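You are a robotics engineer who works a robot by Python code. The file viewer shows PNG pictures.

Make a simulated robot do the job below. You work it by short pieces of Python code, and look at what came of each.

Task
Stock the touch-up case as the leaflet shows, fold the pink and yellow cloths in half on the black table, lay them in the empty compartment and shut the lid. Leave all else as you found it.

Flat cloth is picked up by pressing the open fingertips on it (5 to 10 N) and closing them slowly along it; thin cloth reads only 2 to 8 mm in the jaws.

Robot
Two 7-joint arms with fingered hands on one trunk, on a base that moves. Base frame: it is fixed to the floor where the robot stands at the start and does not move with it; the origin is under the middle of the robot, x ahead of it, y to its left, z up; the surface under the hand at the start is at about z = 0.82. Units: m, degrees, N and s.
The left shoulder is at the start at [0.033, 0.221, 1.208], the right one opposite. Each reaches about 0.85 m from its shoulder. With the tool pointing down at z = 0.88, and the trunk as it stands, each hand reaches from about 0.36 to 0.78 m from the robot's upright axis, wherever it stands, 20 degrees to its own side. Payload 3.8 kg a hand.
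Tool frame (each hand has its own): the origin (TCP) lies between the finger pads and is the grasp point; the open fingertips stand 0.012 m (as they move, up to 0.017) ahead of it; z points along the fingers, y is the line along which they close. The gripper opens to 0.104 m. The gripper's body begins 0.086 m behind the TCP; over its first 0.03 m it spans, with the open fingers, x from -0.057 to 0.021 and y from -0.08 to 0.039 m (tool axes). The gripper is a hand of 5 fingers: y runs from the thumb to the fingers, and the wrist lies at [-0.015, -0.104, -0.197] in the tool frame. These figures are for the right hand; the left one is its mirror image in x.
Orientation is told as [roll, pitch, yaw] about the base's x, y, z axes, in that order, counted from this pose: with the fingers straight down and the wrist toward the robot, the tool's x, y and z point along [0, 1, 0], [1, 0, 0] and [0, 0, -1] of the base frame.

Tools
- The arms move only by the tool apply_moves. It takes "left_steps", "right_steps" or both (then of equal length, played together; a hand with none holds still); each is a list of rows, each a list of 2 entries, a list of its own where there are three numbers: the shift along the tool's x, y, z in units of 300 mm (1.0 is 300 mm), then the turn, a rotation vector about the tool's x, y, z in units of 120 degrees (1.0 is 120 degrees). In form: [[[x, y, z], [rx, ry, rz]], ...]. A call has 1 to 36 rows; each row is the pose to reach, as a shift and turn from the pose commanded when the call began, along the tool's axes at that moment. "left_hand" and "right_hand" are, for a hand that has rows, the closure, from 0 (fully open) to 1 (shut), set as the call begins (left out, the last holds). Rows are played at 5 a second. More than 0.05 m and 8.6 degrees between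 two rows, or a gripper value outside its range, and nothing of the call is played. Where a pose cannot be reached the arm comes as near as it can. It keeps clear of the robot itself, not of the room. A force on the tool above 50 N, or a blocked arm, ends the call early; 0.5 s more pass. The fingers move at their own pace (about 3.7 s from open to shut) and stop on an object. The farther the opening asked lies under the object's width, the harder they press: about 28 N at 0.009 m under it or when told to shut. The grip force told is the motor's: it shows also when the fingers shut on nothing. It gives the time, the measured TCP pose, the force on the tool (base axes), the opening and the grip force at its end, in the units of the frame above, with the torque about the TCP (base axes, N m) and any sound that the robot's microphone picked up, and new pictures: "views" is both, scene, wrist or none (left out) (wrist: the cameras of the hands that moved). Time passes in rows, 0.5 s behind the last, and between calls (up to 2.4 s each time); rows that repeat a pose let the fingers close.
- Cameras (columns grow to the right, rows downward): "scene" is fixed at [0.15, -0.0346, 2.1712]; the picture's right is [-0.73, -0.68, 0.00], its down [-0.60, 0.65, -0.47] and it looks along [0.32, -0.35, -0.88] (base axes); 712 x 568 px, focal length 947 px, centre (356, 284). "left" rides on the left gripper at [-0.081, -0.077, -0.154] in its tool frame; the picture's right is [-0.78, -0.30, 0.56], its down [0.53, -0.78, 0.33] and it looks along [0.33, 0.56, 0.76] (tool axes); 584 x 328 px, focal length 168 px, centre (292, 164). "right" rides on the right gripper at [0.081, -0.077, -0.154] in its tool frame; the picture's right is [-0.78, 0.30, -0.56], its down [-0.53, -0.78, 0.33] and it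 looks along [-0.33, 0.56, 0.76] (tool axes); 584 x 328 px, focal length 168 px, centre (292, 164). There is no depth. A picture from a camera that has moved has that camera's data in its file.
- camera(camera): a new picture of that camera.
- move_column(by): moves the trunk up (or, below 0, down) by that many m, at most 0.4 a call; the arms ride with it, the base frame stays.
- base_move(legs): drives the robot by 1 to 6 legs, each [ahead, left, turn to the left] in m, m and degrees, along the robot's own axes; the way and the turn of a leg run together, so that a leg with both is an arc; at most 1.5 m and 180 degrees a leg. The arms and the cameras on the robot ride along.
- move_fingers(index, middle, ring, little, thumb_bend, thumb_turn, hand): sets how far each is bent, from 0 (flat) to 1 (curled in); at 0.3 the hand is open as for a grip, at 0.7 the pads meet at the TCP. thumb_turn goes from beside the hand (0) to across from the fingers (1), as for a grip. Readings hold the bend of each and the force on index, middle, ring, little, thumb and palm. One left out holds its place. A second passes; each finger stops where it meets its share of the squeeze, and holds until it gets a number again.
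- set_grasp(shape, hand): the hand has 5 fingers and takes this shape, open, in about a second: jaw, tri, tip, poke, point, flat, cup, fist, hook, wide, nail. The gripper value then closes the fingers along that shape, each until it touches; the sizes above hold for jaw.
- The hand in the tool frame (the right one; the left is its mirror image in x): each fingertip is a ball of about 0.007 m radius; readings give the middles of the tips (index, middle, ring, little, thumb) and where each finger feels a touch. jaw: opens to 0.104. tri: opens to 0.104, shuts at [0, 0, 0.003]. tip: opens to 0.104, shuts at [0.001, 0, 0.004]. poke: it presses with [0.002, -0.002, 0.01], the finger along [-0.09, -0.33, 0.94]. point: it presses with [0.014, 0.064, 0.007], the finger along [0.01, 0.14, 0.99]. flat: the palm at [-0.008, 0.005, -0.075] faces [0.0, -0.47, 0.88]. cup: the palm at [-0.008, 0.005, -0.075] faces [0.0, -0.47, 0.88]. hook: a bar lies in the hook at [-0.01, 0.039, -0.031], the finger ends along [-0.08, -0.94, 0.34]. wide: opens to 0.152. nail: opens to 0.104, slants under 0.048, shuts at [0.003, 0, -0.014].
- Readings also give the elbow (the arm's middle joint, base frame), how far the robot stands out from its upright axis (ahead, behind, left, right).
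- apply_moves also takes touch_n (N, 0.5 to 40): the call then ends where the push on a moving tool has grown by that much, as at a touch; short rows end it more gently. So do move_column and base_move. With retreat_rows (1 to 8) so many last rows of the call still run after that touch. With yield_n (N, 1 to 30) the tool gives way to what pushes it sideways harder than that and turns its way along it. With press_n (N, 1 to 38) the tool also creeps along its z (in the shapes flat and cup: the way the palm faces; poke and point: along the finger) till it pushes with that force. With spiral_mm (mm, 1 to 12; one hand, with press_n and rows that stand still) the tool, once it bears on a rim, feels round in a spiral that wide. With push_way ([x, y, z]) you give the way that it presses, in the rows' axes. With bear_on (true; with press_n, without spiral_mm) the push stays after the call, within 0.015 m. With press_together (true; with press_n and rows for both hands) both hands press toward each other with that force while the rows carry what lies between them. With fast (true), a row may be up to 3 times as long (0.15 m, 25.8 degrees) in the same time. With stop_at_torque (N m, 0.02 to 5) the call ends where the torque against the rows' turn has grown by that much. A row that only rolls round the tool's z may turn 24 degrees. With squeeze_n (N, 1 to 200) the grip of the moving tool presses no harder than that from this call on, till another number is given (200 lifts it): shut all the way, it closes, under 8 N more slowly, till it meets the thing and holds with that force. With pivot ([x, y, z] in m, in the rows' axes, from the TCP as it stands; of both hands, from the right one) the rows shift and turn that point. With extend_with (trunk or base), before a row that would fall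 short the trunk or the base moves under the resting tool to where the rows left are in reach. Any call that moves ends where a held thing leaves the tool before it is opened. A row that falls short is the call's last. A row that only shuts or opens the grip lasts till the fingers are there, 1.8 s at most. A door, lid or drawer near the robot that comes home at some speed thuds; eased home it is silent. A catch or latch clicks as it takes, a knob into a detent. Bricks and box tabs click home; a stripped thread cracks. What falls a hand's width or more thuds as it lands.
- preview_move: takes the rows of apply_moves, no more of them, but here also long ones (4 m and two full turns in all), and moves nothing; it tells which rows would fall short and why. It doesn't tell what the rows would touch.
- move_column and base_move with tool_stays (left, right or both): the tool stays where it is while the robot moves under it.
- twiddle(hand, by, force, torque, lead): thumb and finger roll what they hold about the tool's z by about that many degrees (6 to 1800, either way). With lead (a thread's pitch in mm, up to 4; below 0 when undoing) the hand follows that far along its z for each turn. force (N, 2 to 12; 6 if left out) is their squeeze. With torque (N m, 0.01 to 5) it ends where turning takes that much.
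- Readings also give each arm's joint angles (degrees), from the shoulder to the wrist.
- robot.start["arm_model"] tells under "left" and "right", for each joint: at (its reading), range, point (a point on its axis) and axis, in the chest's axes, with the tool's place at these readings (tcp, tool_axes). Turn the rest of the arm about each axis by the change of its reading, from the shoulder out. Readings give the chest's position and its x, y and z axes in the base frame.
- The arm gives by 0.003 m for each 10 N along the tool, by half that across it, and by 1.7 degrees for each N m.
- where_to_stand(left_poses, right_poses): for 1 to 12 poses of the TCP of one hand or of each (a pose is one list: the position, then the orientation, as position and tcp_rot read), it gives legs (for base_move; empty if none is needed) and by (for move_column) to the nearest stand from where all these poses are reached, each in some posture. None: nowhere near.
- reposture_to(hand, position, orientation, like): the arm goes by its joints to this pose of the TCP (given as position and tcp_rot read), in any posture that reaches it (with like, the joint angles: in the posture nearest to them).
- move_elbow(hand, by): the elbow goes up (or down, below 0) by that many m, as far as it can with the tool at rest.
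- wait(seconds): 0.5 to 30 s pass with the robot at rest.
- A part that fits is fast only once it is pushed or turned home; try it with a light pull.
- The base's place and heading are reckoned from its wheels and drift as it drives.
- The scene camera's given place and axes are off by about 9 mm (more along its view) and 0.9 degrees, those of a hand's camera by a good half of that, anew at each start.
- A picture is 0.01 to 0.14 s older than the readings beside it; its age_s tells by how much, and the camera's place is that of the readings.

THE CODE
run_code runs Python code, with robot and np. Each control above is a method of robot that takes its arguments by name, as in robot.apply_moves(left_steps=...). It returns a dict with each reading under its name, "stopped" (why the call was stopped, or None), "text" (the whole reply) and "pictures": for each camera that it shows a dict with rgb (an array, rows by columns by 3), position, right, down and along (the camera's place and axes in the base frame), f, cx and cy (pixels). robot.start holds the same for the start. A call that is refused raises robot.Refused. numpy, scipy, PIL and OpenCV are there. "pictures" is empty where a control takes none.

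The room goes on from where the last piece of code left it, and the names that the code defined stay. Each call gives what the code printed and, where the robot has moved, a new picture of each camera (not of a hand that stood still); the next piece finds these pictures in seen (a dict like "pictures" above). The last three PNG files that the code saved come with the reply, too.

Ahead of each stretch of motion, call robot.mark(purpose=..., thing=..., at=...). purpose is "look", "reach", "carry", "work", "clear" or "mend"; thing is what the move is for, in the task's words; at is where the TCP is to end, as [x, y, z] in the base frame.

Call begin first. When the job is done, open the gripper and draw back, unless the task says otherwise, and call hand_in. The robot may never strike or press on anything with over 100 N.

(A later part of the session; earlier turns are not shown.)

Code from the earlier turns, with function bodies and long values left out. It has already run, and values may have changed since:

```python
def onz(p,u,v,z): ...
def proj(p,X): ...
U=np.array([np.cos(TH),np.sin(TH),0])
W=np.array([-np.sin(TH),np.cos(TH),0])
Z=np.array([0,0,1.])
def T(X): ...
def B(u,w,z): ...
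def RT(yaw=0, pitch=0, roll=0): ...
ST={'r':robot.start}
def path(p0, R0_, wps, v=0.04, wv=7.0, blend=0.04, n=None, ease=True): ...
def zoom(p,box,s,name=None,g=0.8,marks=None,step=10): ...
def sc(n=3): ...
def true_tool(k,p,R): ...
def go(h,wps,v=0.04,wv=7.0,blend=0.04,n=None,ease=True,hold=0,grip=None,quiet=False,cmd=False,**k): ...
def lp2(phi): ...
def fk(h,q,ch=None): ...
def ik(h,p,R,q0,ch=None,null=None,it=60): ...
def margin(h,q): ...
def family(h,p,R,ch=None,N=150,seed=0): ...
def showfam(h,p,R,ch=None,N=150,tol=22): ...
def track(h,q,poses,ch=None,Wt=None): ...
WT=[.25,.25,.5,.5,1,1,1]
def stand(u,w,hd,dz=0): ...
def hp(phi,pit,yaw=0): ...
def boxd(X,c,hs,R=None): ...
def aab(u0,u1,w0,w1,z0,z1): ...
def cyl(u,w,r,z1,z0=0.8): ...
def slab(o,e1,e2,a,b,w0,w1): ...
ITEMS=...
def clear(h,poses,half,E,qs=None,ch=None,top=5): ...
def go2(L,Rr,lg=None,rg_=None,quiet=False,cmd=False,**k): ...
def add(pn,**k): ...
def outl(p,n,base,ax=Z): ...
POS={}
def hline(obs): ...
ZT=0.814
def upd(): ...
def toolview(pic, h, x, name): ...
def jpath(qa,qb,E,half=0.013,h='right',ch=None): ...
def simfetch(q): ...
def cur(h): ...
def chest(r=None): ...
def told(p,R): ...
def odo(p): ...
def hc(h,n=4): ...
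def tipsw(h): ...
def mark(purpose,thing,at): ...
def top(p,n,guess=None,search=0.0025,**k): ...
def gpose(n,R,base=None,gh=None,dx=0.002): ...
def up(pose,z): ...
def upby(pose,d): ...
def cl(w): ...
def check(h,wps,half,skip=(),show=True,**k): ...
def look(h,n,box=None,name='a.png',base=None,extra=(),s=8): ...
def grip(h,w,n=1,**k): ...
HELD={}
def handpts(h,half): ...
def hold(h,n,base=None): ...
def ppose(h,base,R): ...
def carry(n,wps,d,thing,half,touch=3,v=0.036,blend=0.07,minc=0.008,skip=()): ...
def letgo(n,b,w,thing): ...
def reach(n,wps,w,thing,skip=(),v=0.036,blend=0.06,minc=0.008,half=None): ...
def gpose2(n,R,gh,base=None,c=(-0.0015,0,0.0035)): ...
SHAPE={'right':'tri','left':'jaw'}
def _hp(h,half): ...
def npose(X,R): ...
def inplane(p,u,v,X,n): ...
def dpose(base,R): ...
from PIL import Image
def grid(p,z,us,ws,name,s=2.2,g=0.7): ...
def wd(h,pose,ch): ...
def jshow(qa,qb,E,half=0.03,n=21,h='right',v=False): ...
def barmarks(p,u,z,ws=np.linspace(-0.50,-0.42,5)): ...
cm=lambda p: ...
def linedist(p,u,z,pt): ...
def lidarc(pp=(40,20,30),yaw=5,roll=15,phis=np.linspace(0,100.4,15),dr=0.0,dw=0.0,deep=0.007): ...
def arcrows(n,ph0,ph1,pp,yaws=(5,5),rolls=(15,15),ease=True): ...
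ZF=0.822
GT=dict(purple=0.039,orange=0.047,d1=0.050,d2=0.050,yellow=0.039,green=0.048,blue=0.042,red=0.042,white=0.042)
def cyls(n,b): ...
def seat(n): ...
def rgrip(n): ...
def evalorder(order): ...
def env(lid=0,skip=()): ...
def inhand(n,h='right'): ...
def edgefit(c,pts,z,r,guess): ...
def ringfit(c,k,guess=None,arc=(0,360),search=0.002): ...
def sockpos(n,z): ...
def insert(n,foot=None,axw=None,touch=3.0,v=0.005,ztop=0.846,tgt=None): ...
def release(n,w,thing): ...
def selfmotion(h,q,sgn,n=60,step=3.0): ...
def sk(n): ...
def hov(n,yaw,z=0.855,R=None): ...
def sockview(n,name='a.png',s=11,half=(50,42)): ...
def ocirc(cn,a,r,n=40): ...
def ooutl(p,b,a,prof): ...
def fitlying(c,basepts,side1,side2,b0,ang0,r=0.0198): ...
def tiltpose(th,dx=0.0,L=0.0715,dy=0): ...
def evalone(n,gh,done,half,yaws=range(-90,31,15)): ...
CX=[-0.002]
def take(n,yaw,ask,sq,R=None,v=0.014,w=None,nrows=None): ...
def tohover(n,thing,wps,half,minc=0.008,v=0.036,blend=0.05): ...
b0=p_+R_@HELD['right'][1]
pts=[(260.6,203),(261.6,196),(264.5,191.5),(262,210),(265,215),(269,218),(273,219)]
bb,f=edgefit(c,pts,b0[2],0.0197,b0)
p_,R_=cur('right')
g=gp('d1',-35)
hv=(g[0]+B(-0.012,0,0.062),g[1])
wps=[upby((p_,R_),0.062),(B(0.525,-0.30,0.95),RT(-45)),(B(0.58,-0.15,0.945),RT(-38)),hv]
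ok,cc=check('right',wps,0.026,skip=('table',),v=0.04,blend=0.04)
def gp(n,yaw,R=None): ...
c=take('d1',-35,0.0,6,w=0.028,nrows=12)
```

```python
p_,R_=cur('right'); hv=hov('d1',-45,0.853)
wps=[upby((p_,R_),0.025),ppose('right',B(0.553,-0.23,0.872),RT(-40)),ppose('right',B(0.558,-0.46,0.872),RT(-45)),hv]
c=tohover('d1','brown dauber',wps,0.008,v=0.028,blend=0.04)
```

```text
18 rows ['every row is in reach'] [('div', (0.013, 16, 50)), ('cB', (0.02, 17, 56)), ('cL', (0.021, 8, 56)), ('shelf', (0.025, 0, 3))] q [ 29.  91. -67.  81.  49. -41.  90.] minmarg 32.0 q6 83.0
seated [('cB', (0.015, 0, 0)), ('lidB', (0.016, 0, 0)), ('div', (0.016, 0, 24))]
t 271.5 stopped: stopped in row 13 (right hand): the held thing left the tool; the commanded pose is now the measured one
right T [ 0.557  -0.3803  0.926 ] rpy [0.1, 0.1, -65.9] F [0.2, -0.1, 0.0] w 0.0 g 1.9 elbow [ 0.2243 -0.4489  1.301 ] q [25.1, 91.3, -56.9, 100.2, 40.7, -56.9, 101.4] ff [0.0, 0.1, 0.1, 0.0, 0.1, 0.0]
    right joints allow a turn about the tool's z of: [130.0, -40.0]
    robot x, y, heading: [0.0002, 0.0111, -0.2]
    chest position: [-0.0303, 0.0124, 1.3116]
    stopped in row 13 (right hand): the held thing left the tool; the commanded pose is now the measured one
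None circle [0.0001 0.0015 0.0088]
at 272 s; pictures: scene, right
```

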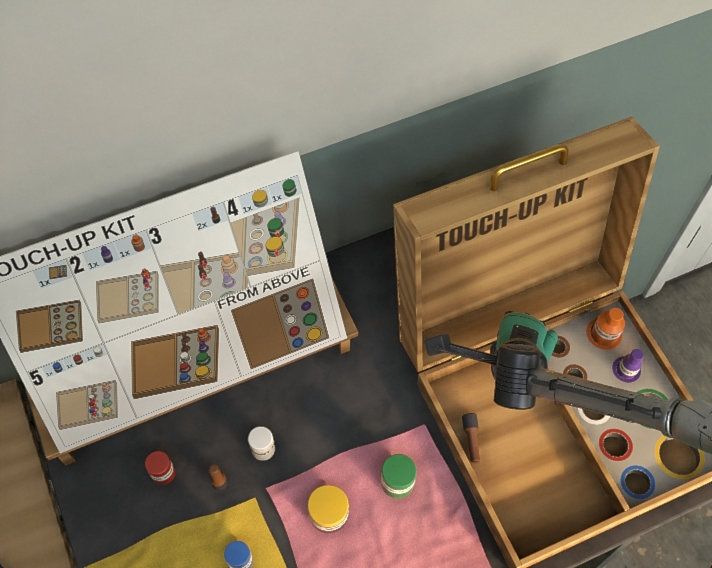

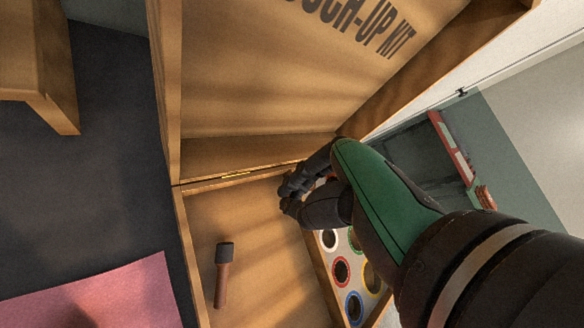

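```python
print([l for l in ST['r']['text'].split('\n') if 'sound' in l or 'leant' in l])
Hsave=HELD.pop('right'); P1=POS.pop('d1'); ITEMS.pop('d1')
c=hc('right'); s=sc()
zoom(c,(180,225,270,320),10,'a.png',g=0.7,marks=[proj(c,np.array([B(u,-0.292,z) for u in (0.42,0.56)])) for z in (0.822,0.8505)])
zoom(s,(440,400,510,475),12,'s.png',g=0.7,marks=[proj(s,np.array([B(u,-0.292,z) for u in (0.42,0.56)])) for z in (0.822,0.8505)])
ps=path(p_,R_,wps,v=0.028,blend=0.04); o=track('right',[44.1,44.2,-62.9,79.9,22.0,-78.9,97.6],ps,None,WT); Q=np.array([a for a,e in o])
for i in range(1,len(ps)): print(i+1,T(ps[i][0]).round(3),(Q[i]-Q[i-1]).round(0),Q[i].round(0))
```

```text
[]
2 [ 0.612 -0.108  0.888] [-0.  2.  1.  3.  1. -2. -0.] [ 44.  47. -62.  84.  23. -82.  97.]
3 [ 0.6   -0.132  0.899] [-2.  5.  1.  6.  2. -1.  1.] [ 43.  52. -61.  90.  25. -83.  98.]
4 [ 0.588 -0.158  0.906] [-2.  6.  1.  5.  2.  0.  2.] [ 41.  57. -60.  95.  26. -83. 100.]
5 [ 0.576 -0.182  0.912] [-2.  5.  0.  4.  2.  1.  2.] [ 39.  63. -60.  99.  28. -82. 102.]
6 [ 0.564 -0.206  0.919] [-2.  5.  0.  4.  2.  1.  2.] [ 37.  68. -59. 103.  30. -81. 103.]
7 [ 0.557 -0.231  0.923] [-1.  5.  0.  2.  2.  2.  1.] [ 36.  73. -59. 106.  32. -79. 104.]
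8 [ 0.554 -0.258  0.925] [-1.  4. -0.  1.  2.  3.  0.] [ 35.  77. -60. 107.  33. -76. 105.]
9 [ 0.554 -0.285  0.925] [-1.  4. -0. -1.  2.  4. -0.] [ 34.  81. -60. 106.  35. -72. 105.]
10 [ 0.554 -0.313  0.925] [-1.  3. -1. -1.  2.  4. -0.] [ 33.  84. -61. 105.  36. -68. 104.]
11 [ 0.555 -0.341  0.925] [-1.  3. -1. -1.  2.  4. -1.] [ 32.  87. -62. 103.  38. -64. 104.]
12 [ 0.556 -0.368  0.925] [-1.  3. -1. -2.  2.  4. -1.] [ 32.  90. -62. 102.  39. -60. 103.]
13 [ 0.556 -0.396  0.925] [-1.  2. -1. -2.  2.  4. -1.] [ 31.  92. -64.  99.  41. -56. 101.]
14 [ 0.557 -0.425  0.925] [-0.  2. -1. -3.  2.  4. -2.] [ 31.  94. -65.  96.  43. -52. 100.]
15 [ 0.559 -0.454  0.922] [-0.  1. -1. -4.  2.  4. -3.] [ 30.  94. -66.  92.  45. -47.  97.]
16 [ 0.564 -0.477  0.916] [-0. -1. -1. -5.  2.  3. -3.] [ 30.  94. -66.  87.  47. -44.  94.]
17 [ 0.57  -0.493  0.909] [-0. -2. -0. -5.  2.  3. -3.] [ 30.  92. -67.  83.  49. -42.  91.]
18 [ 0.572 -0.5    0.906] [-0. -1. -0. -2.  1.  1. -1.] [ 30.  91. -67.  81.  49. -41.  90.]
at 272 s; pictures: a.png, s.png
```

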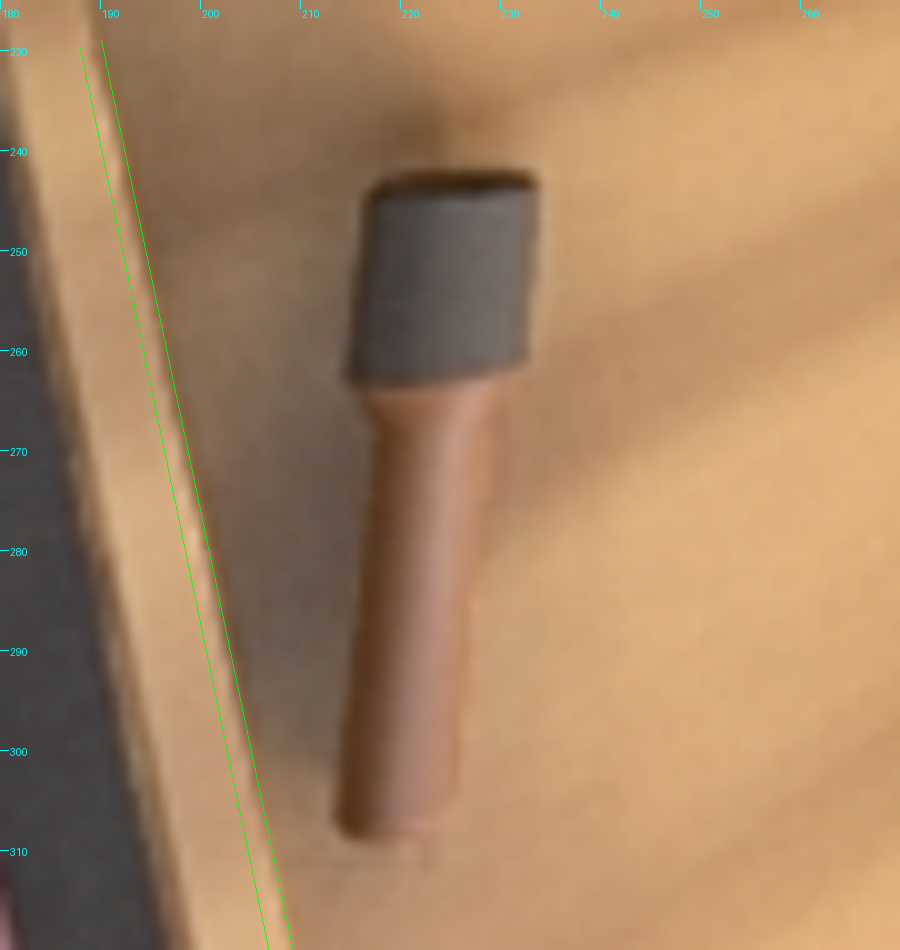

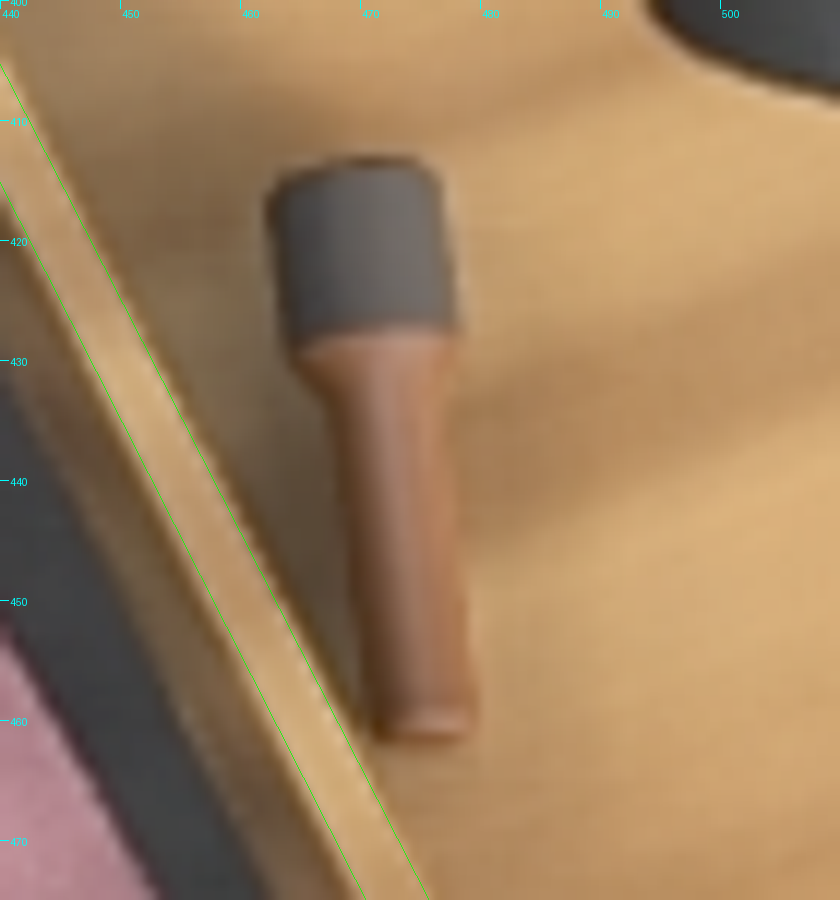

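```python
def contrib(Q,i,off):
    P,Rr,pts,ax=fk('right',Q[i]); X=P+Rr@off; dq=np.radians(Q[i+1]-Q[i-1])/2
    return T(np.cross(ax,X-pts)*dq[:,None])*1000
for i in (5,8): print('dauber row',i+1,'\n',contrib(Q,i,Hsave[1]).round(0).T)
p0o=B(0.6184,-0.1879,0.8638); Ho=np.array([0.0004,0.0006,0.0499])
pp=lambda b,R:(b-R@Ho,R)
w_=[(p0o+Z*0.03,RT(-48)),pp(B(0.545,-0.235,0.895),RT(-50)),pp(B(0.552,-0.52,0.89),RT(-58)),pp(B(0.561,-0.577,0.867),RT(-58)),pp(B(0.561,-0.577,0.855),RT(-58))]
pso=path(p0o,RT(-48),w_,v=0.036,blend=0.05); Qo=np.array([a for a,e in track('right',[27.8,41.9,-35.6,78.6,11.5,-84.1,92.3],pso,None,WT)])
for i in range(1,11): print(i+1,T(pso[i][0]).round(3),(Qo[i]-Qo[i-1]).round(0))
for i in (4,5,6): print('orange row',i+1,'\n',contrib(Qo,i,Ho).round(0).T)
hA=onz(c,225,243.2,ZF+0.012); tA=onz(c,219.5,308.3,ZF+0.007); hS=onz(s,469.3,414.6,ZF+0.012); tS=onz(s,475.3,461,ZF+0.007)
print(T(hA),T(tA),np.linalg.norm(hA-tA),T(hS),T(tS),np.linalg.norm(hS-tS))
```

```text
dauber row 6 
 [[-11.  12.   1.  -9.  -7.   3.   1.]
 [ -5. -54.   0.  22.   3.   7.   1.]
 [-12.  14.   1.   5.  -3.  -0.   0.]]
dauber row 9 
 [[ -6.   6.  -4.   2.  -5.   8.  -0.]
 [ -3. -36.  -2.  -6.   3.  16.  -0.]
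 [ -6.  14.  -4.  -0.  -3.  -1.  -0.]]
2 [ 0.613 -0.192  0.892] [-1.  2.  1.  4.  1. -2. -0.]
3 [ 0.587 -0.208  0.916] [-5.  6.  3. 10.  3. -4.  2.]
4 [ 0.563 -0.227  0.932] [-6.  6.  3.  8.  4. -2.  3.]
5 [ 0.55  -0.252  0.941] [-5.  6.  3.  4.  4.  1.  2.]
6 [ 0.546 -0.283  0.944] [-6.  6.  3.  1.  4.  4.  2.]
7 [ 0.546 -0.317  0.944] [-6.  7.  3. -1.  5.  6.  2.]
8 [ 0.547 -0.352  0.943] [-6.  8.  1. -2.  5.  7.  3.]
9 [ 0.548 -0.386  0.942] [-4.  9. -3. -3.  6.  9.  3.]
10 [ 0.549 -0.421  0.942] [-1.  6. -5. -3.  4.  8.  1.]
11 [ 0.55  -0.456  0.941] [-0.  3. -4. -4.  3.  6. -1.]
orange row 5 
 [[-37.  16.  18.  -3. -14.   8.   2.]
 [-16. -50.  -2.  17.  12.  10.   1.]
 [-38.  25.  20.   6.  -8.  -0.   0.]]
orange row 6 
 [[-38.  18.  17.   0. -15.  14.   2.]
 [-16. -47.   0.  -1.  12.  18.   1.]
 [-38.  30.  18.  -0.  -8.  -1.   0.]]
orange row 7 
 [[-39.  21.  11.   2. -16.  19.   2.]
 [-17. -47.   2. -12.  14.  25.   1.]
 [-38.  38.  12.  -2.  -9.  -2.   0.]]
[ 0.5283 -0.3275  0.834 ] [ 0.4611 -0.306   0.829 ] 0.07071631846099045 [ 0.5305 -0.3293  0.834 ] [ 0.4652 -0.3062  0.829 ] 0.06952957202451387
at 272 s; pictures: none, as the robot has not moved
```

```python
hd0=(hA+hS)/2; tp0=(tA+tS)/2; ad=hd0-tp0; ad[2]=0; ad/=np.linalg.norm(ad); angd=np.degrees(np.arctan2(ad@W,ad@U)); print(angd)
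Hc=hA*0.7+hS*0.3-ad*0.010; Hc[2]=ZF+0.0115
SHAPE['right']='tip'; p_,R_=cur('right'); q=np.array(ST['r']['right_joint angles'])
print('open here',clear('right',[(p_,R_)],0.054,env(100.4),top=2))
for roll in (12,18):
    Ro=RT(angd-90,0,roll); g=(Hc+Z*0.012-Ro[:,2]*0.0035,Ro)
    Re=RT(-50,0,0); e_=(B(0.48,-0.365,Hc[2]+0.012)-Re[:,2]*0.0035,Re)
    wps=[(B(0.52,-0.35,0.90),RT(-85,0,roll)),upby(g,0.02),g]
    check('right',wps,0.007,skip=('table',),v=0.025,blend=0.02); check('right',wps+[e_],0.007,skip=('table',),v=0.025,blend=0.02)
```

```text
-18.618294236190568
open here [('lidB', (0.056, 0, 0)), ('cB', (0.064, 0, 0))]
13 rows ['every row is in reach'] [('cL', (0.007, 12, 25)), ('floor', (0.014, 12, 24)), ('lidL', (0.034, 12, 48)), ('lidB', (0.07, 0, 0))] q [ 29.  64. -56.  87.  40. -95. 160.] minmarg 12.0 q6 96.0
21 rows ['every row is in reach'] [('cL', (0.011, 10, 24)), ('floor', (0.014, 13, 24)), ('lidL', (0.036, 10, 48)), ('div', (0.061, 20, 21))] q [ 20.  88. -66. 106.  28. -61. 125.] minmarg 12.0 q6 96.0
13 rows ['every row is in reach'] [('cL', (0.006, 12, 25)), ('floor', (0.014, 12, 24)), ('lidL', (0.054, 12, 48)), ('green', (0.066, 12, 27))] q [ 27.  65. -57.  90.  36. -94. 167.] minmarg 5.0 q6 95.0
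22 rows ['every row is in reach'] [('cL', (0.01, 12, 25)), ('floor', (0.014, 17, 24)), ('lidL', (0.056, 11, 48)), ('div', (0.061, 21, 21))] q [ 21.  88. -66. 106.  28. -61. 125.] minmarg 5.0 q6 95.0
at 272 s; pictures: scene
```

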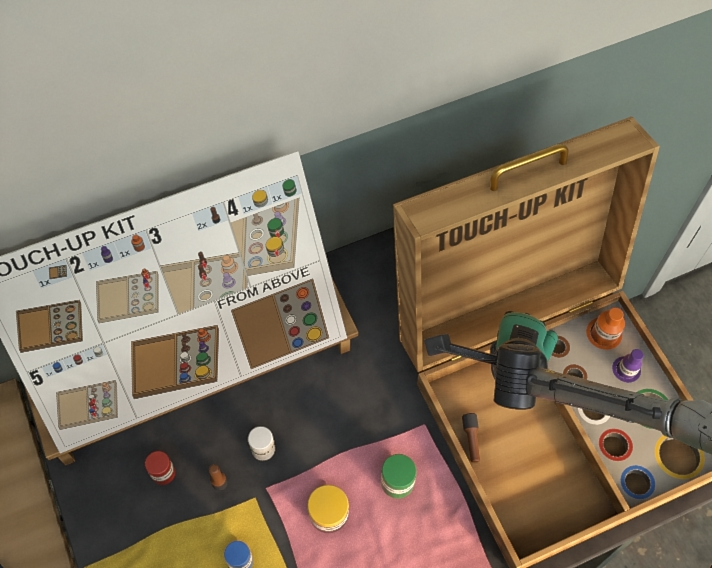

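```python
Ro=RT(angd-90,0,12); g=(Hc+Z*0.012-Ro[:,2]*0.0035,Ro)
mark('mend','brown dauber',g[0])
r=robot.set_grasp(shape='tip',hand='right'); ST['r']=r
r=go('right',[(B(0.525,-0.345,0.905),RT(-85,0,10)),upby(g,0.035),upby(g,0.014)],n=15,blend=0.02,grip=cl(0.013),squeeze_n=8); print(r['right_fingertips'])
c=hc('right')
PDa=[(0,0.011),(0.019,0.011),(0.026,0.0068),(0.07,0.0068)]
hE=hA*0.7+hS*0.3; tE=tA*0.7+tS*0.3; aD=(tE-hE)/np.linalg.norm(tE-hE)
zoom(c,(235,160,345,250),10,'a.png',g=0.7,marks=ooutl(c,hE,aD,PDa)+list(proj(c,tipsw('right')))+[proj(c,np.array([B(u,-0.292,0.8505) for u in (0.45,0.58)]))])
```

```text
t 276.4 stopped: None
right T [ 0.5186 -0.3216  0.8632] rpy [11.7, 0.2, -131.6] F [0.0, -0.1, 0.4] w 0.0124 g 0.1 elbow [ 0.2637 -0.3911  1.1889] q [27.3, 65.0, -52.5, 89.2, 40.8, -97.0, 159.4] ff [0.1, 0.0, 0.0, 0.0, 0.1, 0.1]
    right joints allow a turn about the tool's z of: [40.0, -140.0]
    robot x, y, heading: [0.0002, 0.0111, -0.2]
    chest position: [-0.03, 0.0127, 1.3116]
[[0.0005, 0.013, 0.0043], [-0.009, -0.0033, -0.0468], [-0.025, -0.0067, -0.0544], [-0.0367, -0.0089, -0.0621], [0.0007, -0.0143, 0.0025]]
at 276 s; pictures: scene, right, a.png
```

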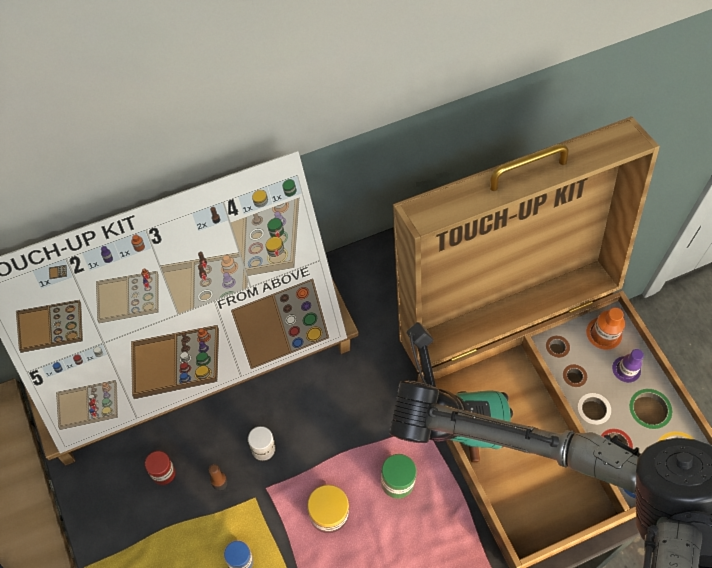

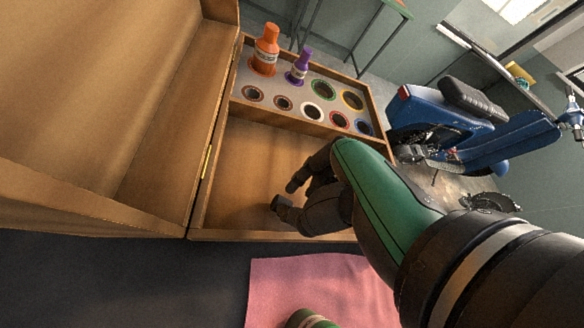

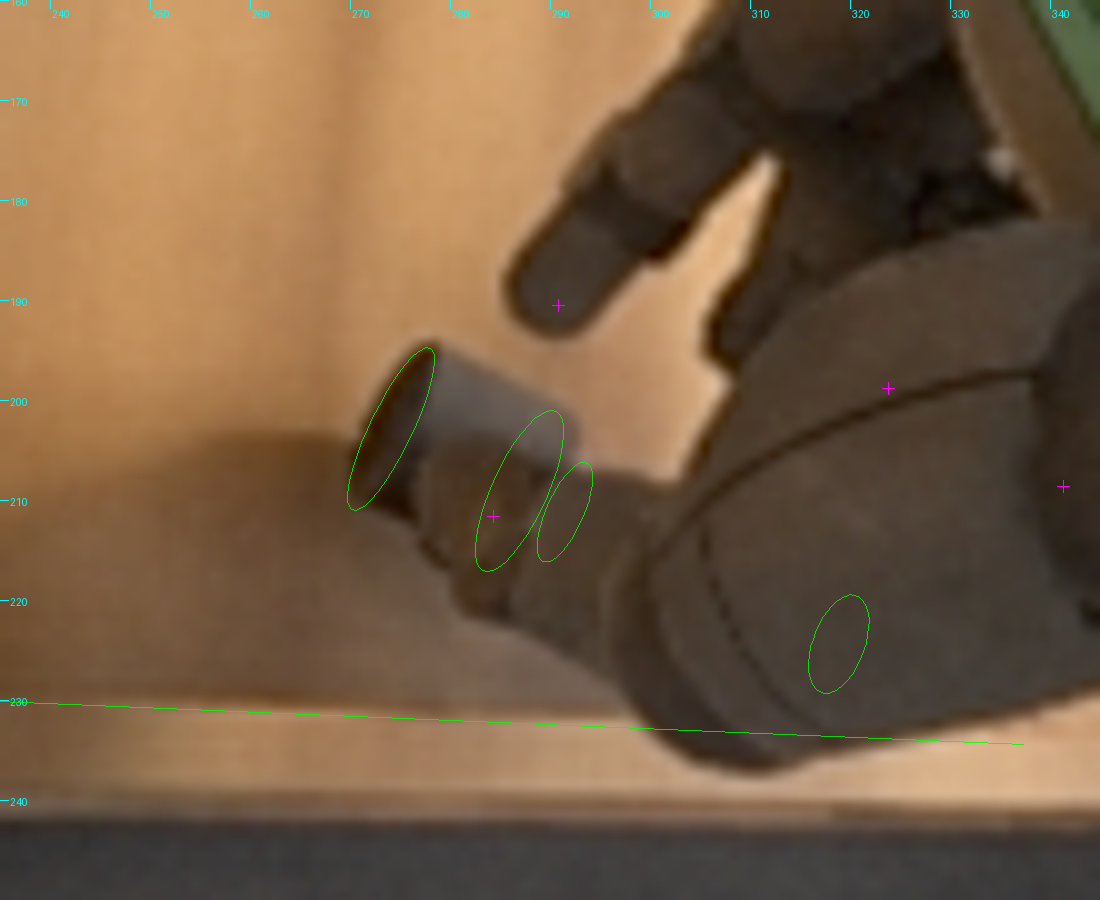

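```python
r=go('right',[upby(g,0.003),upby(g,-0.005)],v=0.004,ease=False,touch_n=2.0,blend=0.002); print(r.get('right_touch'))
p_,R_=cur('right'); print('dz',(p_-g[0])[2])
if r['stopped'] and abs(p_[2]-g[0][2])<0.005:
    cpt=p_+R_[:,2]*0.0035; Re=RT(-45,0,0); e_=(B(0.485,-0.36,cpt[2])-Re[:,2]*0.0035,Re)
    Rm=RT(-85,0,8); m_=(B(0.508,-0.345,cpt[2])-Rm[:,2]*0.0035,Rm)
    r=go('right',[m_,e_],v=0.008,wv=6,press_n=2.0,blend=0.02); print(r.get('right_touch'))
c=hc('right'); s=sc()
zoom(c,(235,160,345,250),10,'a.png',g=0.7,marks=list(proj(c,tipsw('right'))))
```

```text
t 278.0 stopped: stopped in row 5 (right hand): the force on the tool changed by as much as was asked; the commanded pose now lies on the row's line, as far along as the tool got
right T [ 0.5188 -0.3213  0.8478] rpy [12.2, 0.1, -131.5] F [-0.2, -0.4, 0.9] w 0.0152 g 0.0 elbow [ 0.2638 -0.3865  1.181 ] q [26.6, 63.2, -53.0, 87.0, 39.2, -95.5, 159.9] ff [0.8, 0.1, 0.0, 0.0, 0.6, 0.1]
    right joints allow a turn about the tool's z of: [50.0, -140.0]
    robot x, y, heading: [0.0002, 0.0111, -0.2]
    chest position: [-0.0299, 0.0125, 1.3116]
    stopped in row 5 (right hand): the force on the tool changed by as much as was asked; the commanded pose now lies on the row's line, as far along as the tool got
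[[0.0003, 0.0088, 0.0069], None, None, None, [-0.0008, -0.0084, 0.0078]]
dz -0.0011235166025682641
t 281.1 stopped: None
right T [ 0.4842 -0.3566  0.8503] rpy [-0.1, -0.2, -68.0] F [0.0, -0.5, 3.2] w 0.0102 g 1.4 elbow [ 0.2244 -0.4471  1.2801] q [15.0, 88.0, -60.7, 106.4, 25.9, -58.6, 121.6] ff [1.5, 0.0, 0.1, 0.0, 1.5, 0.0]
    right joints allow a turn about the tool's z of: [110.0, -60.0]
    robot x, y, heading: [0.0002, 0.0111, -0.2]
    chest position: [-0.0302, 0.0129, 1.3116]
[[0.0019, 0.0081, 0.0089], None, None, None, [0.0013, -0.0081, 0.0081]]
at 281 s; pictures: scene, right, a.png
```

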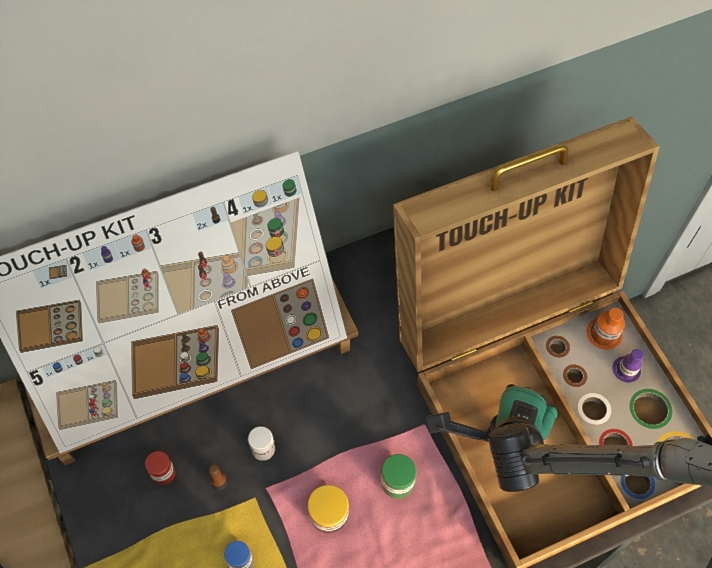

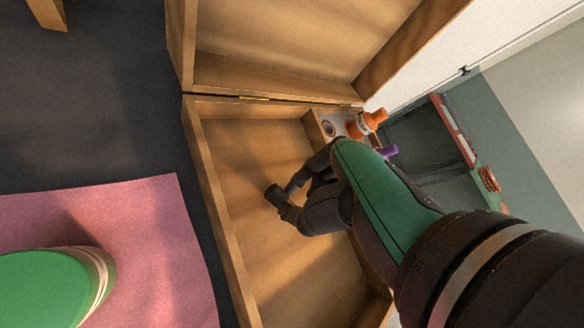

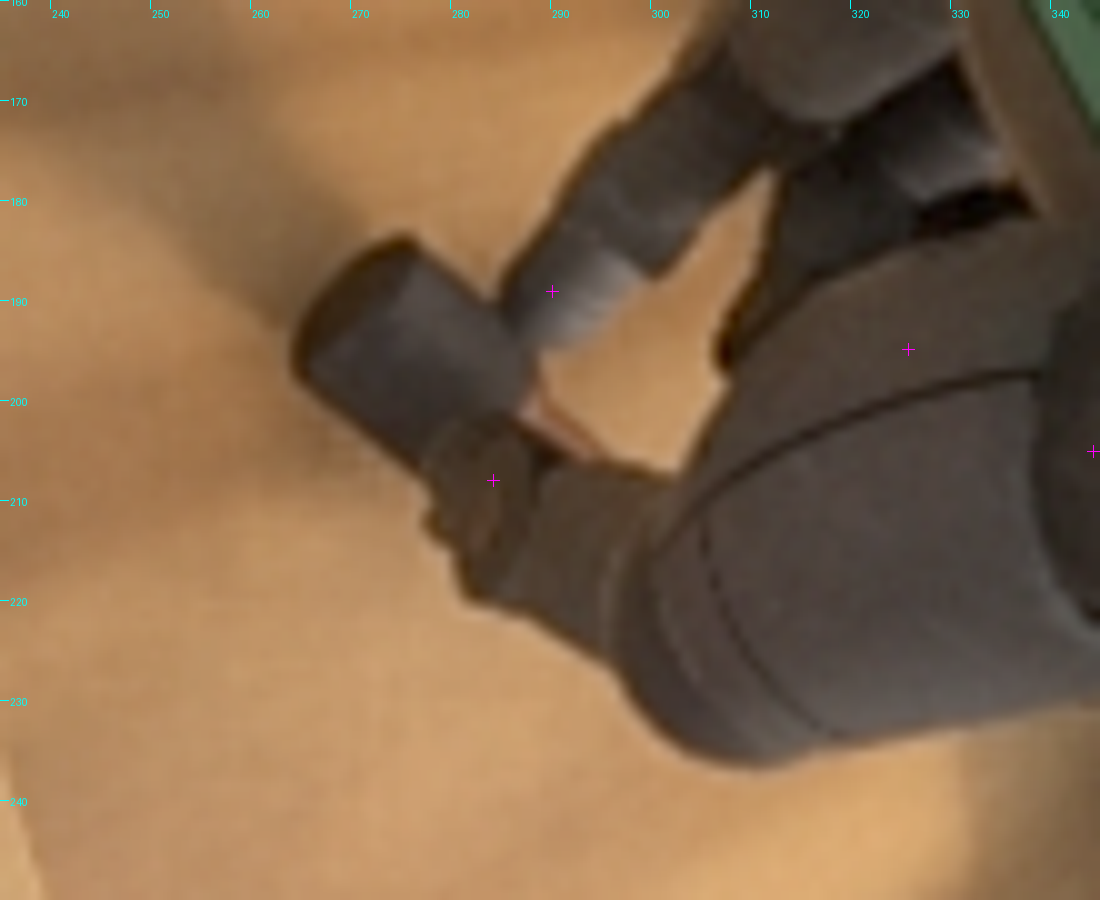

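```python
hE=onz(c,270.3,189.7,ZF+0.012); m2=onz(c,284,201.5,ZF+0.011); aD=(m2-hE); aD[2]=0; aD/=np.linalg.norm(aD); ang=np.degrees(np.arctan2(-aD@W,-aD@U)); print(T(hE),ang)
Ro=RT(ang-90); Pp=hE+aD*0.056; Pp[2]=ZF+0.0075; g=(Pp+Z*0.0035,Ro); p_,R_=cur('right')
wps=[(p_+Z*0.012,R_),upby(g,0.03),upby(g,0.022)]
ok,cc=check('right',wps+[g],0.013,skip=('table','floor'),v=0.012,blend=0.01)
if ok:
    r=go('right',wps,v=0.012,blend=0.01,grip=cl(0.026)); print(r['right_fingertips'])
    c=hc('right'); aT=aD*np.cos(0.075)-Z*np.sin(0.075)
    zoom(c,(210,140,320,230),10,'a.png',g=0.7,marks=ooutl(c,hE,aT,PDa)+list(proj(c,tipsw('right'))))
```

```text
[ 0.5015 -0.3498  0.834 ] 35.22972390864041
9 rows ['every row is in reach'] [('div', (0.041, 8, 21)), ('cL', (0.043, 0, 25)), ('foam', (0.051, 8, 21)), ('cB', (0.085, 0, 3))] q [ 14.  88. -63. 106.  27. -61. 131.] minmarg 34.0 q6 62.0
t 283.0 stopped: None
right T [ 0.4548 -0.3787  0.854 ] rpy [-0.3, 0.1, -77.8] F [0.1, -0.4, 0.1] w 0.0245 g 0.2 elbow [ 0.2206 -0.4506  1.2961] q [13.5, 91.6, -62.0, 109.5, 29.5, -61.7, 130.4] ff [0.0, 0.1, 0.0, 0.1, 0.1, 0.0]
    right joints allow a turn about the tool's z of: [90.0, -60.0]
    robot x, y, heading: [0.0002, 0.0111, -0.2]
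    chest position: [-0.03, 0.0126, 1.3116]
[[0.0004, 0.0188, 0.0038], [-0.0082, -0.0039, -0.0475], [-0.0248, -0.0069, -0.0557], [-0.0371, -0.0086, -0.0617], [0.0002, -0.0206, 0.003]]
at 283 s; pictures: scene, right, a.png
```

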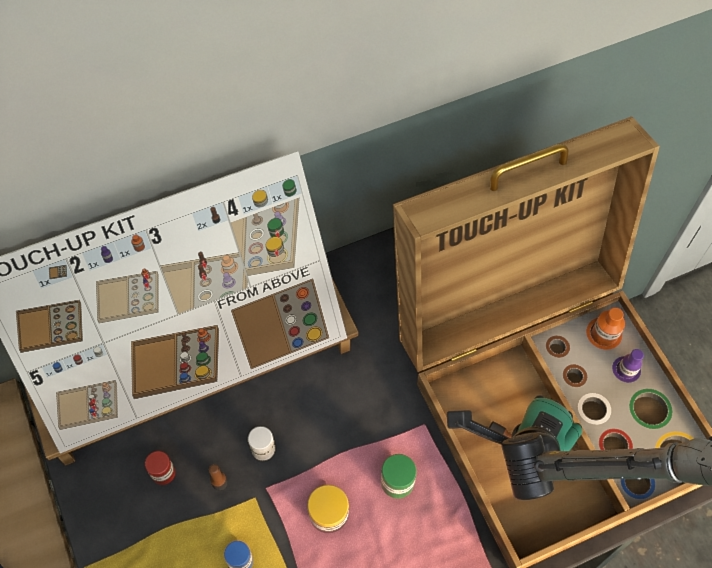

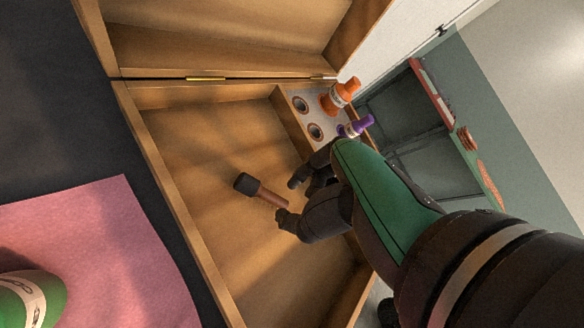

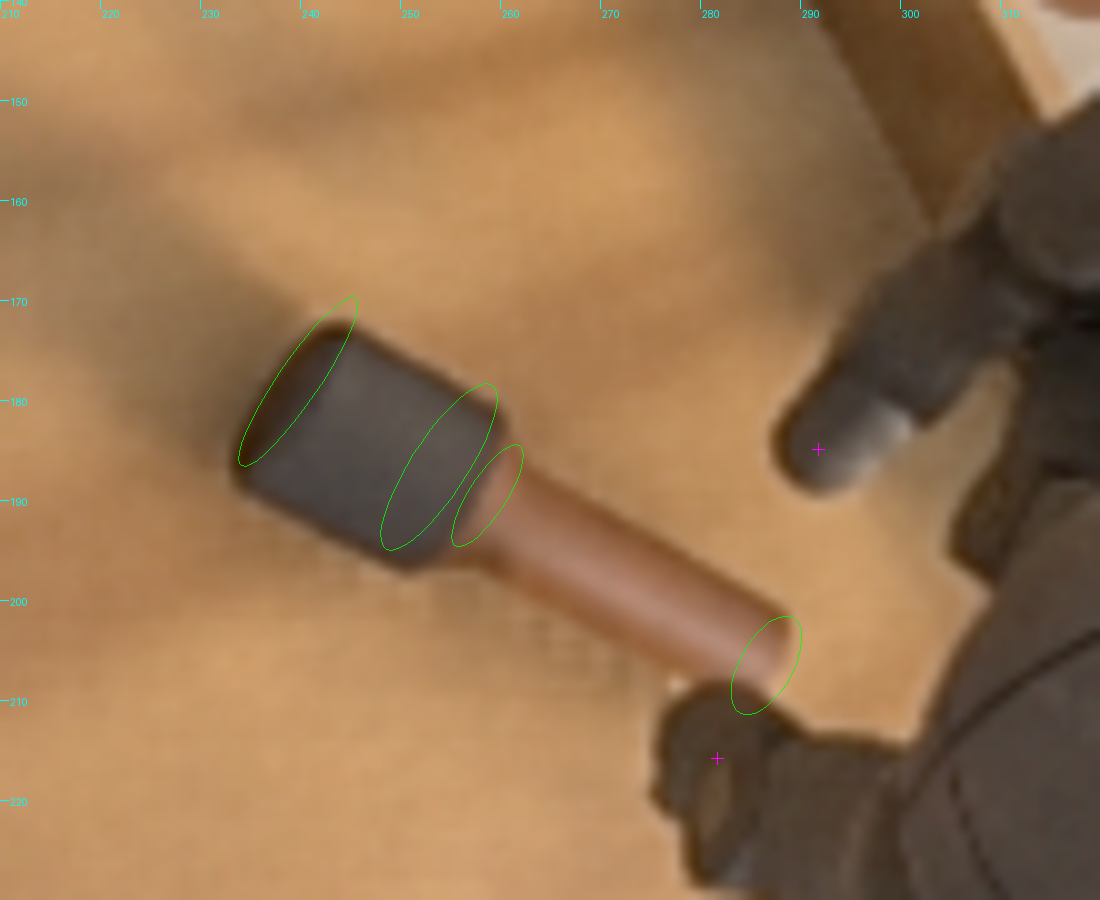

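```python
hE=onz(c,239,180,ZF+0.012); tE=onz(c,285.8,206.3,ZF+0.0068); print(T(hE),T(tE),np.linalg.norm(hE-tE))
aT=(tE-hE)/np.linalg.norm(tE-hE); aD=aT*[1,1,0]; aD/=np.linalg.norm(aD); ang=np.degrees(np.arctan2(-aD@W,-aD@U)); print(ang)
Ro=RT(ang-90); Pp=tE-aT*0.0155; Pp[2]=ZF+0.0075; g=(Pp+Z*0.0035+Ro[:,1]*0.0008,Ro)
r=go('right',[upby(g,0.005),upby(g,-0.004)],v=0.004,ease=False,touch_n=2.0,blend=0.002); print(r.get('right_touch'))
p_,R_=cur('right'); print('dz',(p_-g[0])[2])
if r['stopped'] and abs(p_[2]-g[0][2])<0.005:
    r=grip('right',0.0,n=2,squeeze_n=5); print(r.get('right_touch'))
c=hc('right'); zoom(c,(210,140,320,230),10,'a.png',g=0.7,marks=ooutl(c,hE,aT,PDa)+list(proj(c,tipsw('right'))))
```

```text
[ 0.4998 -0.348   0.834 ] [ 0.4452 -0.3891  0.8288] 0.06853717607241806
37.027975103093844
t 284.9 stopped: stopped in row 7 (right hand): the force on the tool changed by as much as was asked; the commanded pose now lies on the row's line, as far along as the tool got
right T [ 0.4577 -0.377   0.8363] rpy [0.1, -0.1, -76.3] F [-0.1, -0.4, 0.8] w 0.0257 g 0.1 elbow [ 0.2221 -0.449   1.281 ] q [12.8, 88.6, -62.4, 106.6, 26.5, -60.4, 130.5] ff [0.5, 0.0, 0.1, 0.0, 0.0, 0.1]
    right joints allow a turn about the tool's z of: [100.0, -60.0]
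    robot x, y, heading: [0.0002, 0.0111, -0.2]
    chest position: [-0.0301, 0.0127, 1.3116]
    stopped in row 7 (right hand): the force on the tool changed by as much as was asked; the commanded pose now lies on the row's line, as far along as the tool got
[[0.0032, 0.0218, 0.0117], None, None, None, None]
dz 0.0033000000000001917
t 286.6 None w 0.0074 g 4.6 ff [5.8, 0.0, 0.0, 0.0, 4.8, 0.0] F [0.3, -1.0, 1.6] [[0.001, 0.0102, 0.0056], [-0.0082, -0.0036, -0.0541], [-0.0252, -0.0068, -0.062], [-0.036, -0.0068, -0.0676], [-0.0004, -0.0151, 0.0028]]
[[0.0007, 0.0061, 0.0063], None, None, None, [-0.0003, -0.0084, 0.0043]]
at 287 s; pictures: scene, right, a.png
```

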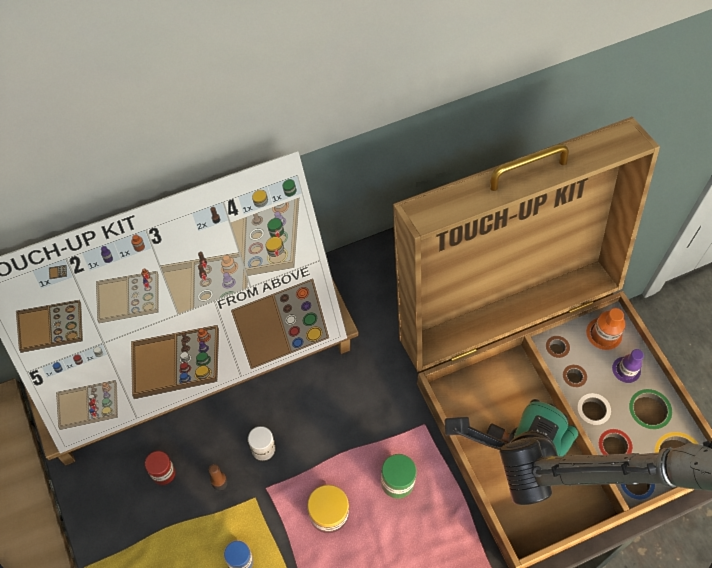

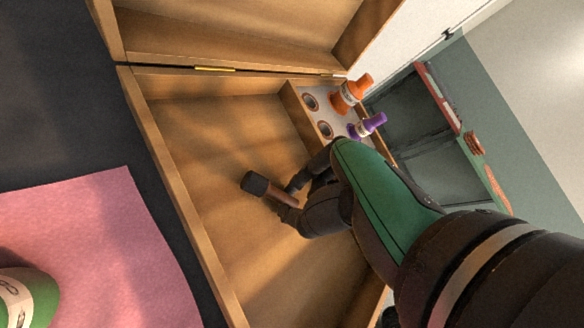

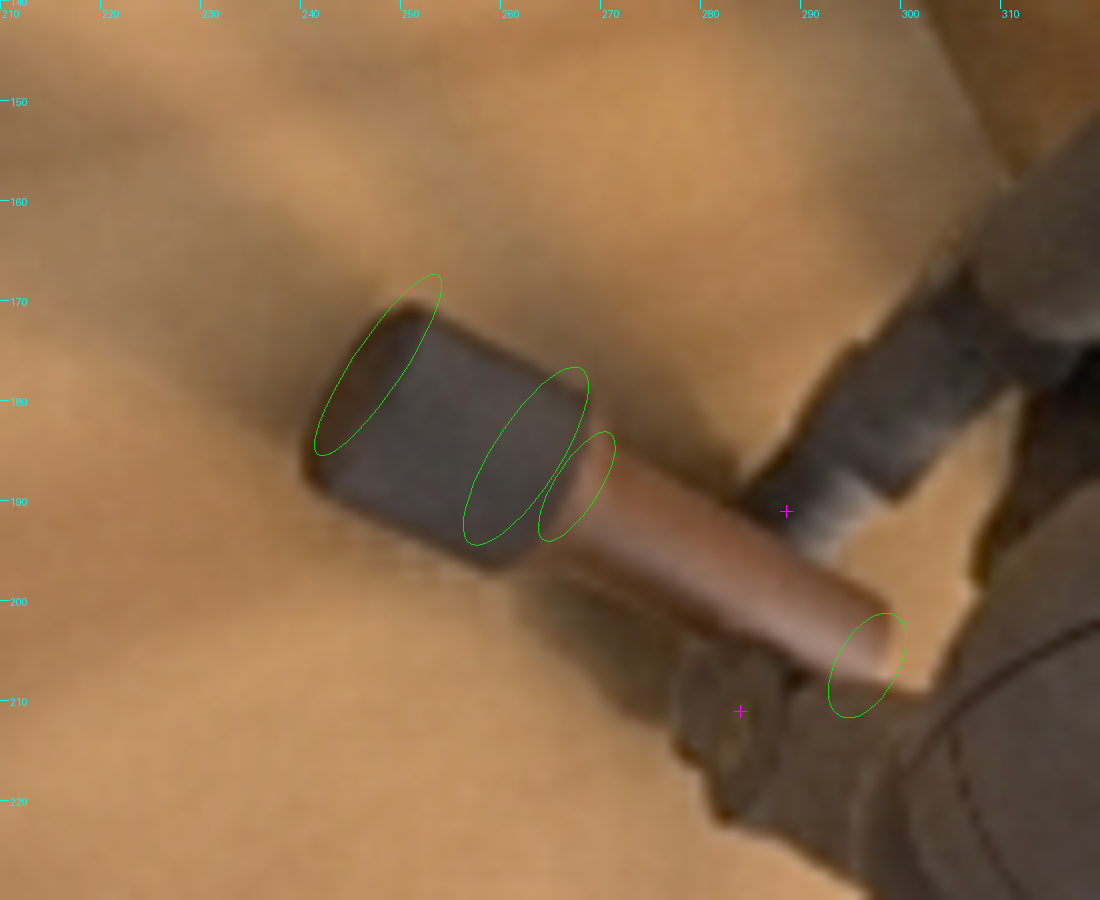

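```python
p_,R_=cur('right'); c0=c
r=go('right',[(p_+Z*0.03,R_)],v=0.007); print(r['right_fingertips'],r.get('right_touch'))
c=hc('right'); zoom(c0,(230,160,315,225),8,'b.png',g=0.6,marks=[]); zoom(c,(230,160,315,225),8,'a.png',g=0.6,marks=[])
Image.fromarray(np.hstack([np.array(Image.open('b.png')),np.array(Image.open('a.png'))])).save('a.png')
s=sc(); zoom(s,(460,380,600,500),6,'b.png',g=0.7,marks=[])
```

```text
t 288.3 stopped: None
right T [ 0.4576 -0.3768  0.8662] rpy [0.1, -0.1, -76.3] F [0.2, -0.3, -0.2] w 0.0074 g 4.7 elbow [ 0.2192 -0.4524  1.3072] q [13.5, 93.6, -61.4, 111.3, 29.7, -61.1, 129.8] ff [4.8, 0.1, 0.0, 0.0, 4.7, 0.0]
    right joints allow a turn about the tool's z of: [90.0, -60.0]
    robot x, y, heading: [0.0002, 0.0111, -0.2]
    chest position: [-0.0301, 0.0127, 1.3116]
[[0.001, 0.0102, 0.0056], [-0.0084, -0.0035, -0.0559], [-0.0248, -0.0059, -0.0627], [-0.0366, -0.0074, -0.0695], [-0.0004, -0.0151, 0.0028]] [[0.0012, 0.005, 0.0056], None, None, None, [0.0005, -0.0097, 0.0045]]
at 288 s; pictures: scene, right, a.png, b.png
```

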